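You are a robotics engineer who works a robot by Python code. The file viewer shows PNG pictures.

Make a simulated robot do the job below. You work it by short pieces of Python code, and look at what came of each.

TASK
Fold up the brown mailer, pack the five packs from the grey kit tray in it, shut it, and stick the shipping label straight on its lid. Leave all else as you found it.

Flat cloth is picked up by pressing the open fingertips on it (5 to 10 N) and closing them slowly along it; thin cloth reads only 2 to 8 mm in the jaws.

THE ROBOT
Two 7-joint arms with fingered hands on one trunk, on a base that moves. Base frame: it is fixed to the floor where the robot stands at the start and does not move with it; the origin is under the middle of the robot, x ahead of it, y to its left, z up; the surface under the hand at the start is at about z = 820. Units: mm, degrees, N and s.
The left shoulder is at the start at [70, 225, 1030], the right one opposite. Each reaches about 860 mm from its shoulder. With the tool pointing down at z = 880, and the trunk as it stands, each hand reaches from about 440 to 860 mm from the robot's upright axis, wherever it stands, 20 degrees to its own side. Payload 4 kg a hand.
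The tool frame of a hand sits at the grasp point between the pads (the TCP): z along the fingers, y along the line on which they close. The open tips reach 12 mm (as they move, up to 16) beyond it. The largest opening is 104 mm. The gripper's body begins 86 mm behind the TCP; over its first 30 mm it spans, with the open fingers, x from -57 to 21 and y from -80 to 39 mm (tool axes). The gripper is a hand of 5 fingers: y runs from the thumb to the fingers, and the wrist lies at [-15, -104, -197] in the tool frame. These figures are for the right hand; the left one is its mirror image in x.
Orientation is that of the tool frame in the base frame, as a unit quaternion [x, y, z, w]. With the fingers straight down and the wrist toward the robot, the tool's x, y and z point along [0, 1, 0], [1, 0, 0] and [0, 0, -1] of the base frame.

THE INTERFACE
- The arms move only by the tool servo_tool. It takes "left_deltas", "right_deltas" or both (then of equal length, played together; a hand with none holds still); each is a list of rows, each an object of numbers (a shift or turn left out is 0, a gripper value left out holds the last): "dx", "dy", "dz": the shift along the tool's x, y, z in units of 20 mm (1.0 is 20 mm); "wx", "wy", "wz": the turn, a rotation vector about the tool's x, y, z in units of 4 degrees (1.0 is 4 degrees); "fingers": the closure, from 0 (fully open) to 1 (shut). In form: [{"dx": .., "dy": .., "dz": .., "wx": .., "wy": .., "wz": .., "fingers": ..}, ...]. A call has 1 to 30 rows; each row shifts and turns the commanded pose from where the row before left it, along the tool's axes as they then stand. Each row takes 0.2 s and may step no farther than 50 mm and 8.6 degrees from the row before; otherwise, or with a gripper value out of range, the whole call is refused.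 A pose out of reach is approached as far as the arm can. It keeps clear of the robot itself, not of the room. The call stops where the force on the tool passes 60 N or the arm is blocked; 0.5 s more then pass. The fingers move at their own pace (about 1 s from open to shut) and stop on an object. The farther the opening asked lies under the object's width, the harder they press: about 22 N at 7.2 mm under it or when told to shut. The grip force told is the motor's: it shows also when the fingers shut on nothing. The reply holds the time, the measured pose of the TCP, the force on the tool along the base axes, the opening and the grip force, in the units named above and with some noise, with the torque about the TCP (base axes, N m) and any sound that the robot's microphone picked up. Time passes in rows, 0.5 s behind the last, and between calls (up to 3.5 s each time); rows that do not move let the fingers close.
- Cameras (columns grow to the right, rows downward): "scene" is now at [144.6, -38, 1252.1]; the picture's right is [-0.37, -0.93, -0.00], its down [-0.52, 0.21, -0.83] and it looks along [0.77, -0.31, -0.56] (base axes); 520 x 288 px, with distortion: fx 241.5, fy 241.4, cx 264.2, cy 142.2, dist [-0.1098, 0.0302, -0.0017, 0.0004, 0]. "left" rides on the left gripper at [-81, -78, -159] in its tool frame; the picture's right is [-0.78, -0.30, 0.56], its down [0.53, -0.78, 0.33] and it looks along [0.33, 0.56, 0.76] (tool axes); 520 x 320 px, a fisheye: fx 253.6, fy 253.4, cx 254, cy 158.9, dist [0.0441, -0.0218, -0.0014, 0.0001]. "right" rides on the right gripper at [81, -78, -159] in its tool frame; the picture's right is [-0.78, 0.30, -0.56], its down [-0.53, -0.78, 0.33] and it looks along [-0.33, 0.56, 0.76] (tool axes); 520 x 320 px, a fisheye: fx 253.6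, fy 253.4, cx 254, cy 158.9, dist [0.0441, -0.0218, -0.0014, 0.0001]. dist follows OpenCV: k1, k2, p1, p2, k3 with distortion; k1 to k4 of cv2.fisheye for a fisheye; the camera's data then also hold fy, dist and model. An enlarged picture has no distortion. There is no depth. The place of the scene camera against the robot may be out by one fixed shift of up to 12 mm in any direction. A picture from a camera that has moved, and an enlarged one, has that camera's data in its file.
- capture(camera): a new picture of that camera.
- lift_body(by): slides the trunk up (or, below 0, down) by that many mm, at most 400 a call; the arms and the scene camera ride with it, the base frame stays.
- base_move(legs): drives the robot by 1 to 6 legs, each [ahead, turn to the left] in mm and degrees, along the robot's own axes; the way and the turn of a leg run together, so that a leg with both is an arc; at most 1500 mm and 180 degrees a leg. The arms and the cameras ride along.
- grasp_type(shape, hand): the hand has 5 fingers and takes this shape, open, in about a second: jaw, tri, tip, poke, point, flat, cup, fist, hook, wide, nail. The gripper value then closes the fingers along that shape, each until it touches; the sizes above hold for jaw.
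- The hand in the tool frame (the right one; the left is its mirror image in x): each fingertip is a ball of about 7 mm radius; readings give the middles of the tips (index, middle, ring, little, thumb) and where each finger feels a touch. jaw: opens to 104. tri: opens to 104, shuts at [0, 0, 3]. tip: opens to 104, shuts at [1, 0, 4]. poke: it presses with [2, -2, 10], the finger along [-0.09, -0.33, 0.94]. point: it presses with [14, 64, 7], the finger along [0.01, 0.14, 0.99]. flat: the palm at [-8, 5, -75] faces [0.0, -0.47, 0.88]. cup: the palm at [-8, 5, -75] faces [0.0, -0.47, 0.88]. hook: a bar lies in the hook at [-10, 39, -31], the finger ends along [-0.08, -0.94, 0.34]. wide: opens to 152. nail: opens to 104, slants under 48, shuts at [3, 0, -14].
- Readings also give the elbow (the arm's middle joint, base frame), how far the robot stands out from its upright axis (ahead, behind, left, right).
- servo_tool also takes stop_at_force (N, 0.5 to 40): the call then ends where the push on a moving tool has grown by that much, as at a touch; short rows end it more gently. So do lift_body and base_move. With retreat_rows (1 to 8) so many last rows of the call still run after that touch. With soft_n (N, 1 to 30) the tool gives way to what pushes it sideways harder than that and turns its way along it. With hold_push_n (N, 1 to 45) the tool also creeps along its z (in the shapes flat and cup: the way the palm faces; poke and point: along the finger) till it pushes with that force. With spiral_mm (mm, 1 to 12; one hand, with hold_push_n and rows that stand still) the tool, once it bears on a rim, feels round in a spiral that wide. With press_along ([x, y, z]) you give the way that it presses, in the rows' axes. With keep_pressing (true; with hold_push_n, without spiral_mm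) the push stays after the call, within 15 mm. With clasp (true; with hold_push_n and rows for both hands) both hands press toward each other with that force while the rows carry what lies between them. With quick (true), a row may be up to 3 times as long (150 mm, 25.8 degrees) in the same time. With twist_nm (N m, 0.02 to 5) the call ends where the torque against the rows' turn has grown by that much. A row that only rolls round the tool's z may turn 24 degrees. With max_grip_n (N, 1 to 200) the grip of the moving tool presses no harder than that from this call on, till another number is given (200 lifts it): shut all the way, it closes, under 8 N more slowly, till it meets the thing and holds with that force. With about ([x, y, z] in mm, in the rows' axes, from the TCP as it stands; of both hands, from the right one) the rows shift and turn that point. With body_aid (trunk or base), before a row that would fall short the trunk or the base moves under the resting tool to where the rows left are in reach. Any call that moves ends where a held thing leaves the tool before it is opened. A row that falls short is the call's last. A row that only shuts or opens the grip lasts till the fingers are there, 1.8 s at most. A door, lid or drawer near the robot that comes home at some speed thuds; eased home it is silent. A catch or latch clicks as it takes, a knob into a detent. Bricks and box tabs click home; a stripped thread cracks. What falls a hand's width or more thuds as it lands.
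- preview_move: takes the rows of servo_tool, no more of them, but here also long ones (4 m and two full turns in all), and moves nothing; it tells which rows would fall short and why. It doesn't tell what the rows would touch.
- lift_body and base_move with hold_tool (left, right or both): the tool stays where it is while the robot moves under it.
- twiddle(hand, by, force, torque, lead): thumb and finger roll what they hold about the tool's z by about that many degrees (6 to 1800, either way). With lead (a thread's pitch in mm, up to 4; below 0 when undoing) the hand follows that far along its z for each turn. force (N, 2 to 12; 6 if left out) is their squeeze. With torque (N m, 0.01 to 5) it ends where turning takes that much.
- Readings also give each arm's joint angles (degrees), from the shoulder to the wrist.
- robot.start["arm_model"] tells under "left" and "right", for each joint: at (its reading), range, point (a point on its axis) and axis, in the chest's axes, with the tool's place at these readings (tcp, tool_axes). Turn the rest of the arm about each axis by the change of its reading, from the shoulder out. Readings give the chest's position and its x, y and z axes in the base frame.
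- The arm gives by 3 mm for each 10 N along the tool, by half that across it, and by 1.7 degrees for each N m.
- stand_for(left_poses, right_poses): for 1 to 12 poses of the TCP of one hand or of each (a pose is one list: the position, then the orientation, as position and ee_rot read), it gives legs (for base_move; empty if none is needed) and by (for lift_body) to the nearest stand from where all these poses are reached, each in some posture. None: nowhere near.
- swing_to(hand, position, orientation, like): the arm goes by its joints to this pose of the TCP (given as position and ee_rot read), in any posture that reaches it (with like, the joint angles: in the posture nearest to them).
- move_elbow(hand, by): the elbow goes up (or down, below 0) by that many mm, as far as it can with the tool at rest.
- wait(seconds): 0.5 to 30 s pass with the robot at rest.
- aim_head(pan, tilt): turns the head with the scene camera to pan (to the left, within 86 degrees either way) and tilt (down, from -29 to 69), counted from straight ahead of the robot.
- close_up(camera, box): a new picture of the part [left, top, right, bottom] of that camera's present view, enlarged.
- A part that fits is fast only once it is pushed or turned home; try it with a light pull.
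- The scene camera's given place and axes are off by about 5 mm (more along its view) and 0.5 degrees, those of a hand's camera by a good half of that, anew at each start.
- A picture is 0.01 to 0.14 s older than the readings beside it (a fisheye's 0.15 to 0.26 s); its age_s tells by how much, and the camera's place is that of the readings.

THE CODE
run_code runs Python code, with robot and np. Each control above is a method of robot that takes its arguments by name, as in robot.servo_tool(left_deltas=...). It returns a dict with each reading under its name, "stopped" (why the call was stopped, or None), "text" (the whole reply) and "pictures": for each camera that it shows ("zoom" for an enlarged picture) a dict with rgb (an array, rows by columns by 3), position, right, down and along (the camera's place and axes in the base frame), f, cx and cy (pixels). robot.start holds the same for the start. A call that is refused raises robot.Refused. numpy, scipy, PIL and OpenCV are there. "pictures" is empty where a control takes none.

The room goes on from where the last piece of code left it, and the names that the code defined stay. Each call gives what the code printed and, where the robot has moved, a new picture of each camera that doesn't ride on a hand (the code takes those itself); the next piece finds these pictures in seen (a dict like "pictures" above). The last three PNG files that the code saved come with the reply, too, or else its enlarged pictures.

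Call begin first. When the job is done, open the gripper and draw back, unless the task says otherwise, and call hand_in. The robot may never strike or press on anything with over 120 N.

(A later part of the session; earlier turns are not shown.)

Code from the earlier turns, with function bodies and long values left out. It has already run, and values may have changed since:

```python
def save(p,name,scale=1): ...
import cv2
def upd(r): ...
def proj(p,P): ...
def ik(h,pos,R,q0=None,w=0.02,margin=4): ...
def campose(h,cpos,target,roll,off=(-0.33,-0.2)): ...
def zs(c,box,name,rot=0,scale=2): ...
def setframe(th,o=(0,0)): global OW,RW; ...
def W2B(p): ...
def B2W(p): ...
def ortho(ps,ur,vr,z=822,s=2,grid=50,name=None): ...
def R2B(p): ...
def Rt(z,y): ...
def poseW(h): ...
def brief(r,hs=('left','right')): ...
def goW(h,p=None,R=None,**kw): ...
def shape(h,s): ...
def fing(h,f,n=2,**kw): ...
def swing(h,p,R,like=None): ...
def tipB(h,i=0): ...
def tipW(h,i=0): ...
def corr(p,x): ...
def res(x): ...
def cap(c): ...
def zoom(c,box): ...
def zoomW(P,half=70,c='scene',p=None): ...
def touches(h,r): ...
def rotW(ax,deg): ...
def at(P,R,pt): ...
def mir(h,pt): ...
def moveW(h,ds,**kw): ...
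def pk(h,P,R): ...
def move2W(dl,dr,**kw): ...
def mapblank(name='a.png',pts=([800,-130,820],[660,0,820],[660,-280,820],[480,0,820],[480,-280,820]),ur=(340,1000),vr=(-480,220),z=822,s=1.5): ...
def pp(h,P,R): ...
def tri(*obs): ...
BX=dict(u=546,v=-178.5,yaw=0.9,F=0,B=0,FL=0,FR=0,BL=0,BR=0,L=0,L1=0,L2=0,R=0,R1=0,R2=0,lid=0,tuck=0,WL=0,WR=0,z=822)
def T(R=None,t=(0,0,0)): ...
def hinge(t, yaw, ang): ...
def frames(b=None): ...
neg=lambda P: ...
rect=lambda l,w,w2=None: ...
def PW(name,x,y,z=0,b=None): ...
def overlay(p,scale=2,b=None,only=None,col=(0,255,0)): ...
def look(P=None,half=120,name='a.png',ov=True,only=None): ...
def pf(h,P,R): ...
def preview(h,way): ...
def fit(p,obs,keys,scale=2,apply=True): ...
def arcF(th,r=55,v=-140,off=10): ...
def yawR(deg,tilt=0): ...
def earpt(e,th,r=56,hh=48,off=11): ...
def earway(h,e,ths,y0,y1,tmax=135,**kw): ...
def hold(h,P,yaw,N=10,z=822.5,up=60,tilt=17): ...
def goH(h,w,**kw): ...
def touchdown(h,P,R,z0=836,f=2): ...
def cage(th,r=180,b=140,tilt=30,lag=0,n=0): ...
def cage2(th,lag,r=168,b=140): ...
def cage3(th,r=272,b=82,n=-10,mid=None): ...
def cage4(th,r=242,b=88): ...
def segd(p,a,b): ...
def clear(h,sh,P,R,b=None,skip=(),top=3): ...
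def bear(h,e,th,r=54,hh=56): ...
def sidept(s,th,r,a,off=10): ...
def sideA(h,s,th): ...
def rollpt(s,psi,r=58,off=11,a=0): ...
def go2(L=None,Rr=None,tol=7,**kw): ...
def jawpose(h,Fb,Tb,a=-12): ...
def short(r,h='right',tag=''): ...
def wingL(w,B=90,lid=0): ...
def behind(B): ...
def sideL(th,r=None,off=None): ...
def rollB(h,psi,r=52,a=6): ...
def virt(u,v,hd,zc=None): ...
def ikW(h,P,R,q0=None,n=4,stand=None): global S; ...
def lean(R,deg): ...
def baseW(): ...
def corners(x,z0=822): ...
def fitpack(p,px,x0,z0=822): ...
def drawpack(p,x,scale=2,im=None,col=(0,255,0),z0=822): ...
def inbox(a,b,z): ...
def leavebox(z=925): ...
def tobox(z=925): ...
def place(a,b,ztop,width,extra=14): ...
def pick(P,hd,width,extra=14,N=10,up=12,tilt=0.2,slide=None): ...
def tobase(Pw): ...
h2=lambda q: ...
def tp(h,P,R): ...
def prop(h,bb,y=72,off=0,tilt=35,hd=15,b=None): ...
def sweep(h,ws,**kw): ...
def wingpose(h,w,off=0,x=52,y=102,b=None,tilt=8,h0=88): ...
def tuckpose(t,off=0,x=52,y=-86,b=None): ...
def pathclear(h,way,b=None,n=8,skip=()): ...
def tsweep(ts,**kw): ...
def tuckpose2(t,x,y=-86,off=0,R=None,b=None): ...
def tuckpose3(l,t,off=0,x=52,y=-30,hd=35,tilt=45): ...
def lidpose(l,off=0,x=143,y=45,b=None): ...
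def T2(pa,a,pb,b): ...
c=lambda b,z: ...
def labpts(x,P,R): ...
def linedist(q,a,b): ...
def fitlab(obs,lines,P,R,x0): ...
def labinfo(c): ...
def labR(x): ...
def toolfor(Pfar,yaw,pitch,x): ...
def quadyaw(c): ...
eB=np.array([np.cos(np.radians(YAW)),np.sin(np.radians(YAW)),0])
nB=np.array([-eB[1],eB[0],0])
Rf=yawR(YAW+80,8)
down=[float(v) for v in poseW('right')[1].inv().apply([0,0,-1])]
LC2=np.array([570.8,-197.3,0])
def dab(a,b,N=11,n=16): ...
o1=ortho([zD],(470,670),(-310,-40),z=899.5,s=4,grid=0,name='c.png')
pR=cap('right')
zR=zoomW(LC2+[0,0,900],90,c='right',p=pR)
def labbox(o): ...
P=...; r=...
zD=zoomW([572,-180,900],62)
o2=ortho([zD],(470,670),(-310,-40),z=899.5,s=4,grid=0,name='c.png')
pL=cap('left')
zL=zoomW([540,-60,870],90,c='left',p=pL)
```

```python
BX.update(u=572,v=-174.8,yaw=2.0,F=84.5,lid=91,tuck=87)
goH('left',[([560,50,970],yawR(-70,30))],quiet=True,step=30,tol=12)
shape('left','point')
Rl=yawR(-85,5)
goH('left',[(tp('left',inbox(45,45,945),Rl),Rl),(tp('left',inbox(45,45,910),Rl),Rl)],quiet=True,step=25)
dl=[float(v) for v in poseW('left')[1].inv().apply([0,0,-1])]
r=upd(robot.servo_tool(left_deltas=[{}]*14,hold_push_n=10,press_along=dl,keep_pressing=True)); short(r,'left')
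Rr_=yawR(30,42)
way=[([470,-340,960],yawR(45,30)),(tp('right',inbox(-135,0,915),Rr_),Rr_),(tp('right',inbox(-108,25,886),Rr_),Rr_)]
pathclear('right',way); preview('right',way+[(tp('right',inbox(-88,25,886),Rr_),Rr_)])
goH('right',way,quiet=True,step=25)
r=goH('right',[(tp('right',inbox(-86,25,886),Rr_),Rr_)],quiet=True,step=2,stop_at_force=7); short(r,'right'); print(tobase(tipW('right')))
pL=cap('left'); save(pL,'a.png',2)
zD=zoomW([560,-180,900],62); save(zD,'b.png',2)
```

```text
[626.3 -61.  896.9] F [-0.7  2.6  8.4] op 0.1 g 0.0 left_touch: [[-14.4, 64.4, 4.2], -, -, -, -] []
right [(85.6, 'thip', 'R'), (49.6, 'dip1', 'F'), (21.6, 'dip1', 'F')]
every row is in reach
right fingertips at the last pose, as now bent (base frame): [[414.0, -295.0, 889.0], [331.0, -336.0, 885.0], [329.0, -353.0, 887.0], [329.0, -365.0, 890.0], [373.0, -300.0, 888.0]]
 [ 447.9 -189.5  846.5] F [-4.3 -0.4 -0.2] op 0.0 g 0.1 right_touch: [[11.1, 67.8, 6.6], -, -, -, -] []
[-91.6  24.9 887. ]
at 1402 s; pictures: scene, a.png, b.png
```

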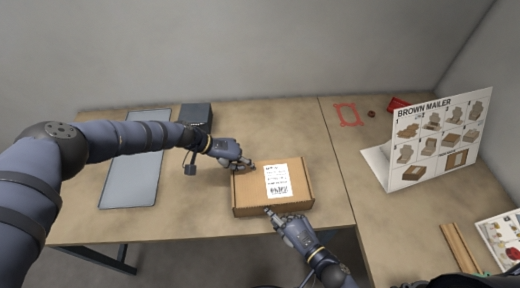

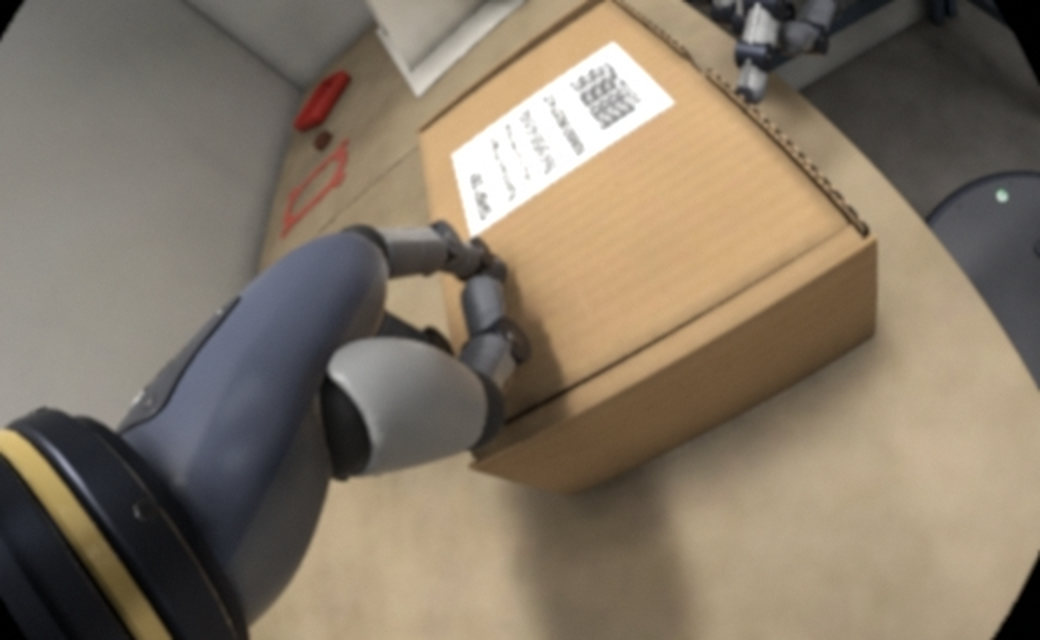

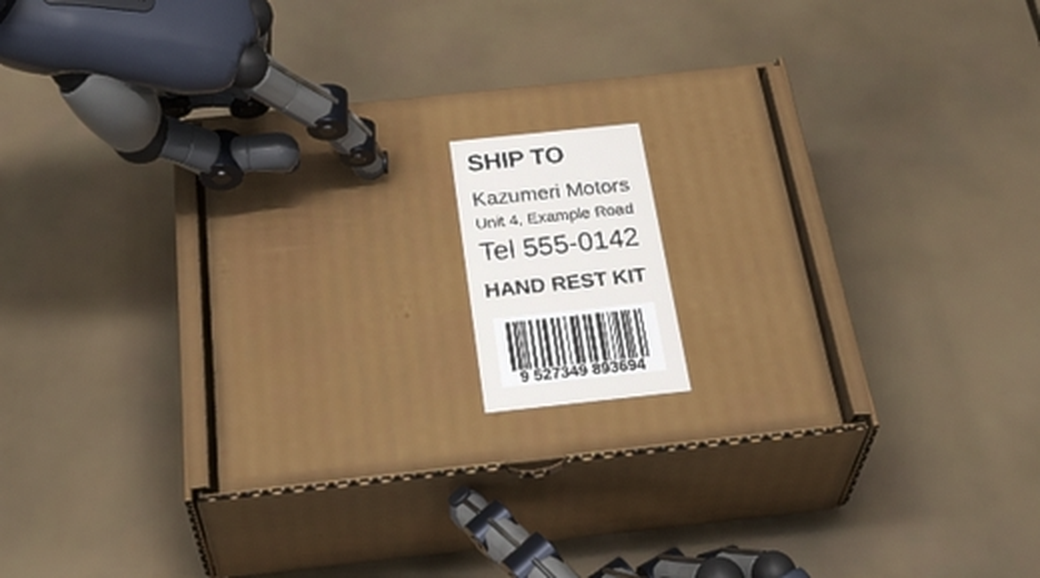

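```python
r=moveW('right',[list(-1.5*eB)]*10+[list(-8*eB+[0,0,4])]*3); short(r,'right')
r=moveW('left',[[0,0,3]]*4+[[0,0,15]]*2)
goH('right',[([430,-330,950],yawR(30,35))],quiet=True,step=30,tol=12)
goH('left',[([590,60,990],yawR(-70,20)),([560,30,900],yawR(-70,50))],quiet=True,step=30,tol=12)
r=upd(robot.wait(seconds=6))
pL=cap('left'); zL=zoomW([540,-60,870],90,c='left',p=pL); save(zL,'a.png',2)
zD=zoomW([560,-180,900],62); save(zD,'b.png',2)
o2=ortho([zD],(470,670),(-310,-40),z=899.5,s=4,grid=0,name='c.png'); print(labbox(o2))
```

```text
[ 411.7 -189.7  858. ] F [-1.   1.1 -0.8] op 0.0 g 0.1 None []
(570.9, -197.4, 115.7, 75.9, 88.0)
at 1418 s; pictures: scene, a.png, b.png, c.png
```

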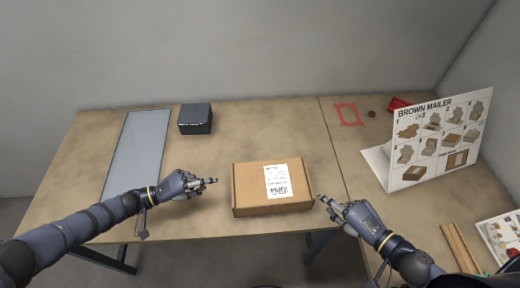

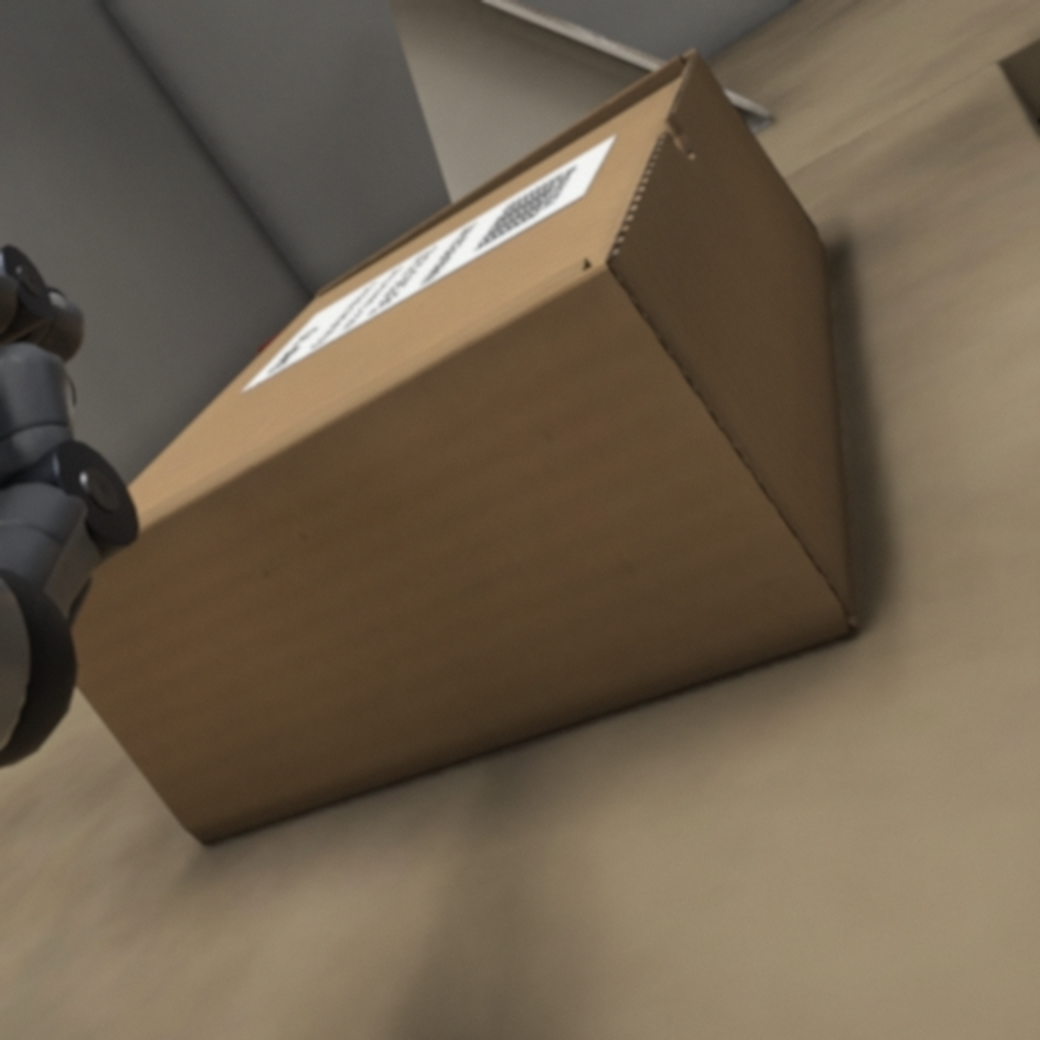

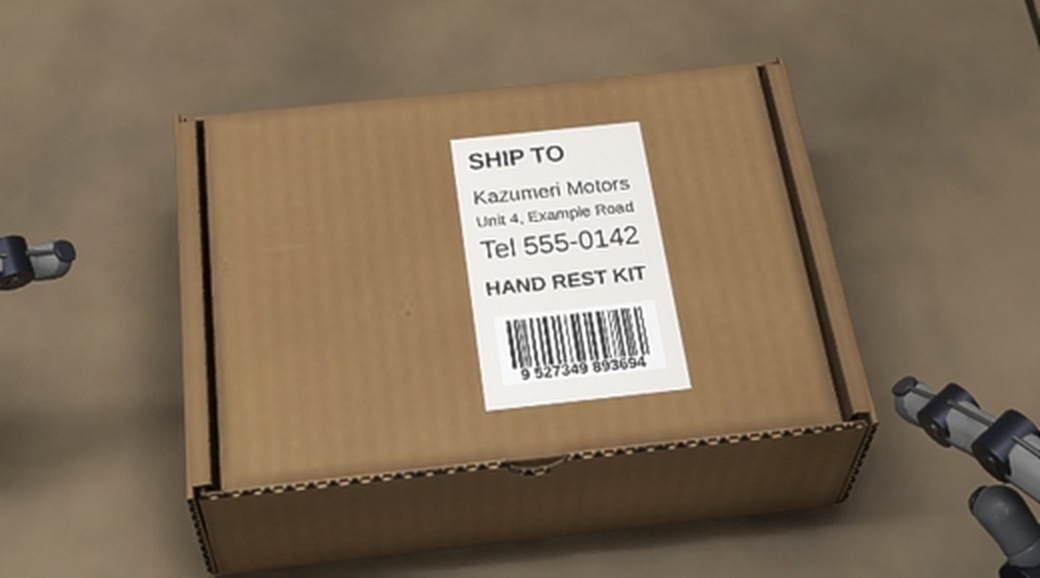

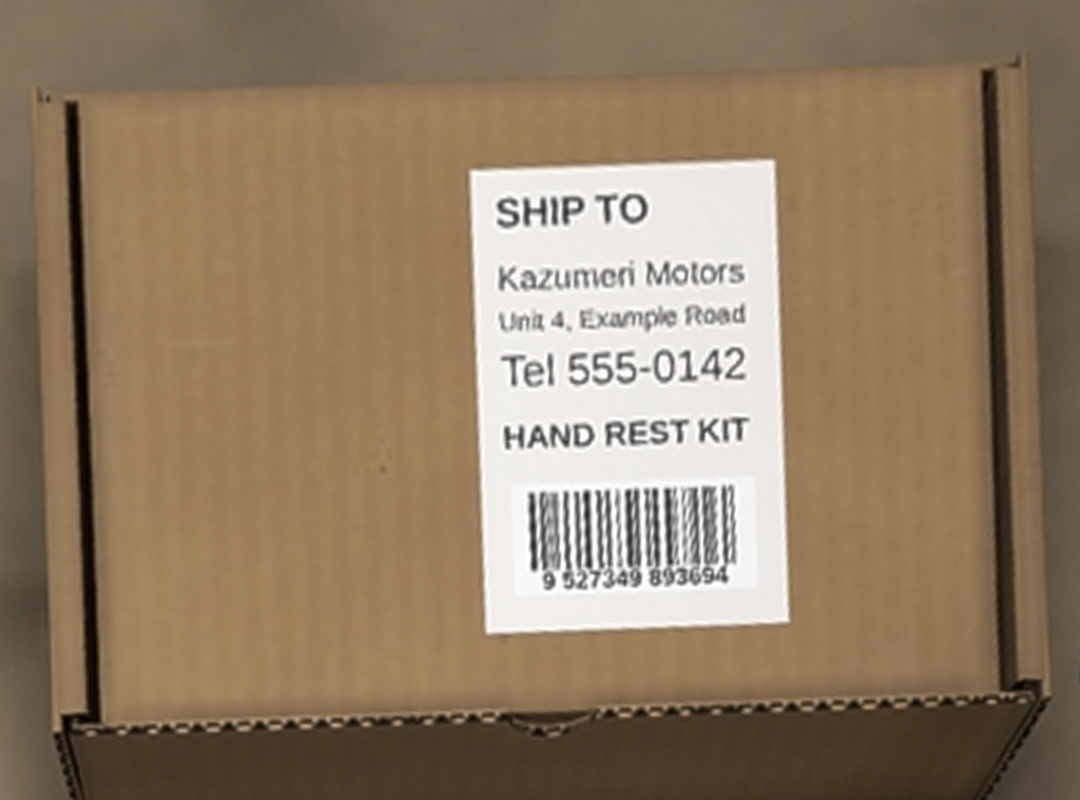

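```python
goH('left',[([540,70,970],yawR(-55,45)),([430,170,1000],yawR(-20,40))],quiet=True,step=30,tol=20)
goH('right',[([370,-370,1000],yawR(20,35))],quiet=True,step=30,tol=25)
for h in ('left','right'):
    shape(h,'jaw'); fing(h,0.0,2)
r=upd(robot.wait(seconds=15)); brief(r)
r=upd(robot.aim_head(pan=0,tilt=48))
zD=zoomW([572,-180,890],62); save(zD,'b.png',2)
p=cap('scene'); save(p,'a.png',2)
zT=zoomW([780,220,830],110)
ortho([zT],(500,1050),(30,450),z=835,s=1.6,name='c.png');
```

```text
t=1439.9 stop=
  left W=[431.5 169.4 997.5] F=[-0.1  0.2 -0.3] T=[0.0, 0.0, -0.02] open=95.4 g=0.1
  right W=[ 370.5 -369.  1000.3] F=[-0.2  0.3  0.4] T=[0.01, -0.01, 0.01] open=95.1 g=0.1
at 1442 s; pictures: scene, b.png, a.png, c.png
```

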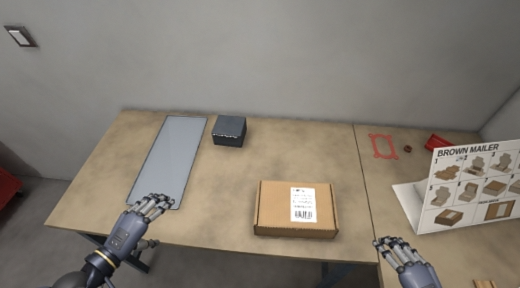

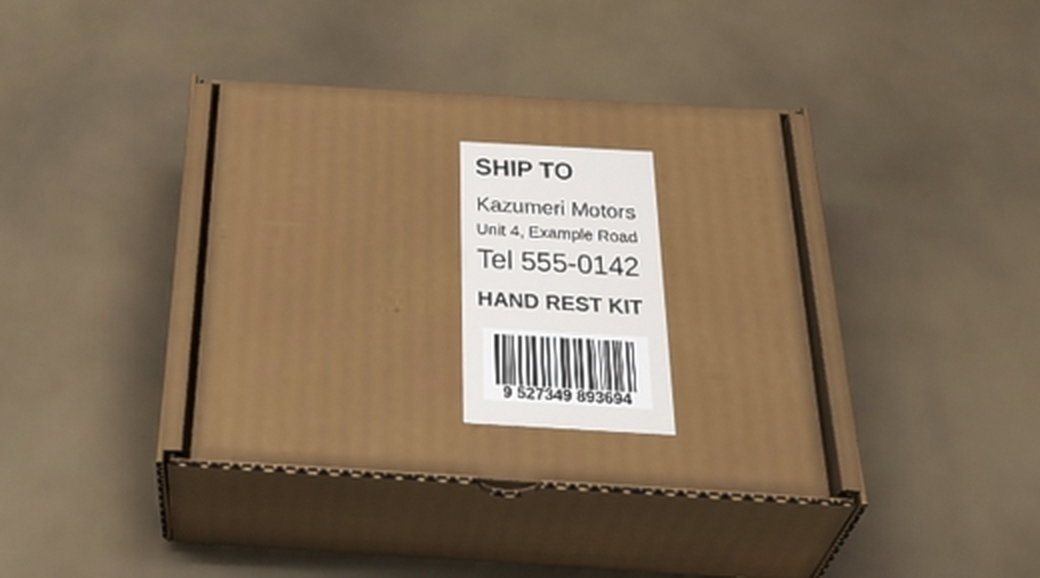

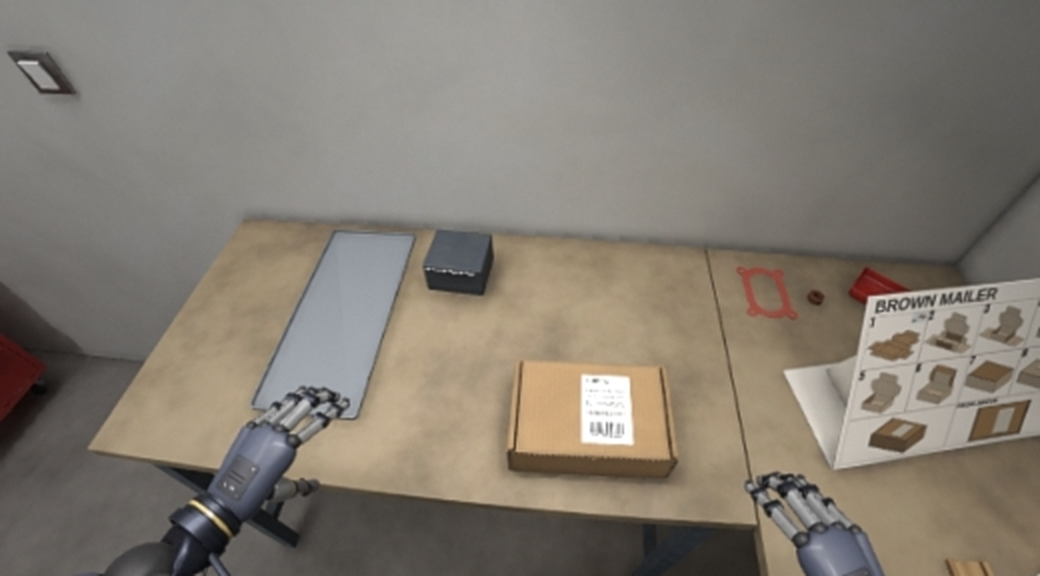

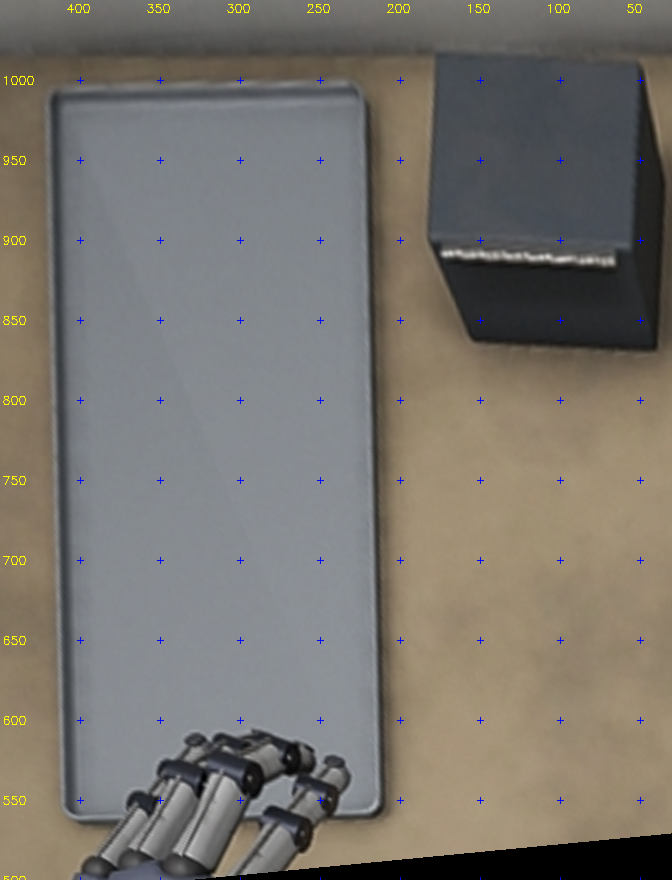

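Request:
hand_in()

```text
Handed in.
```

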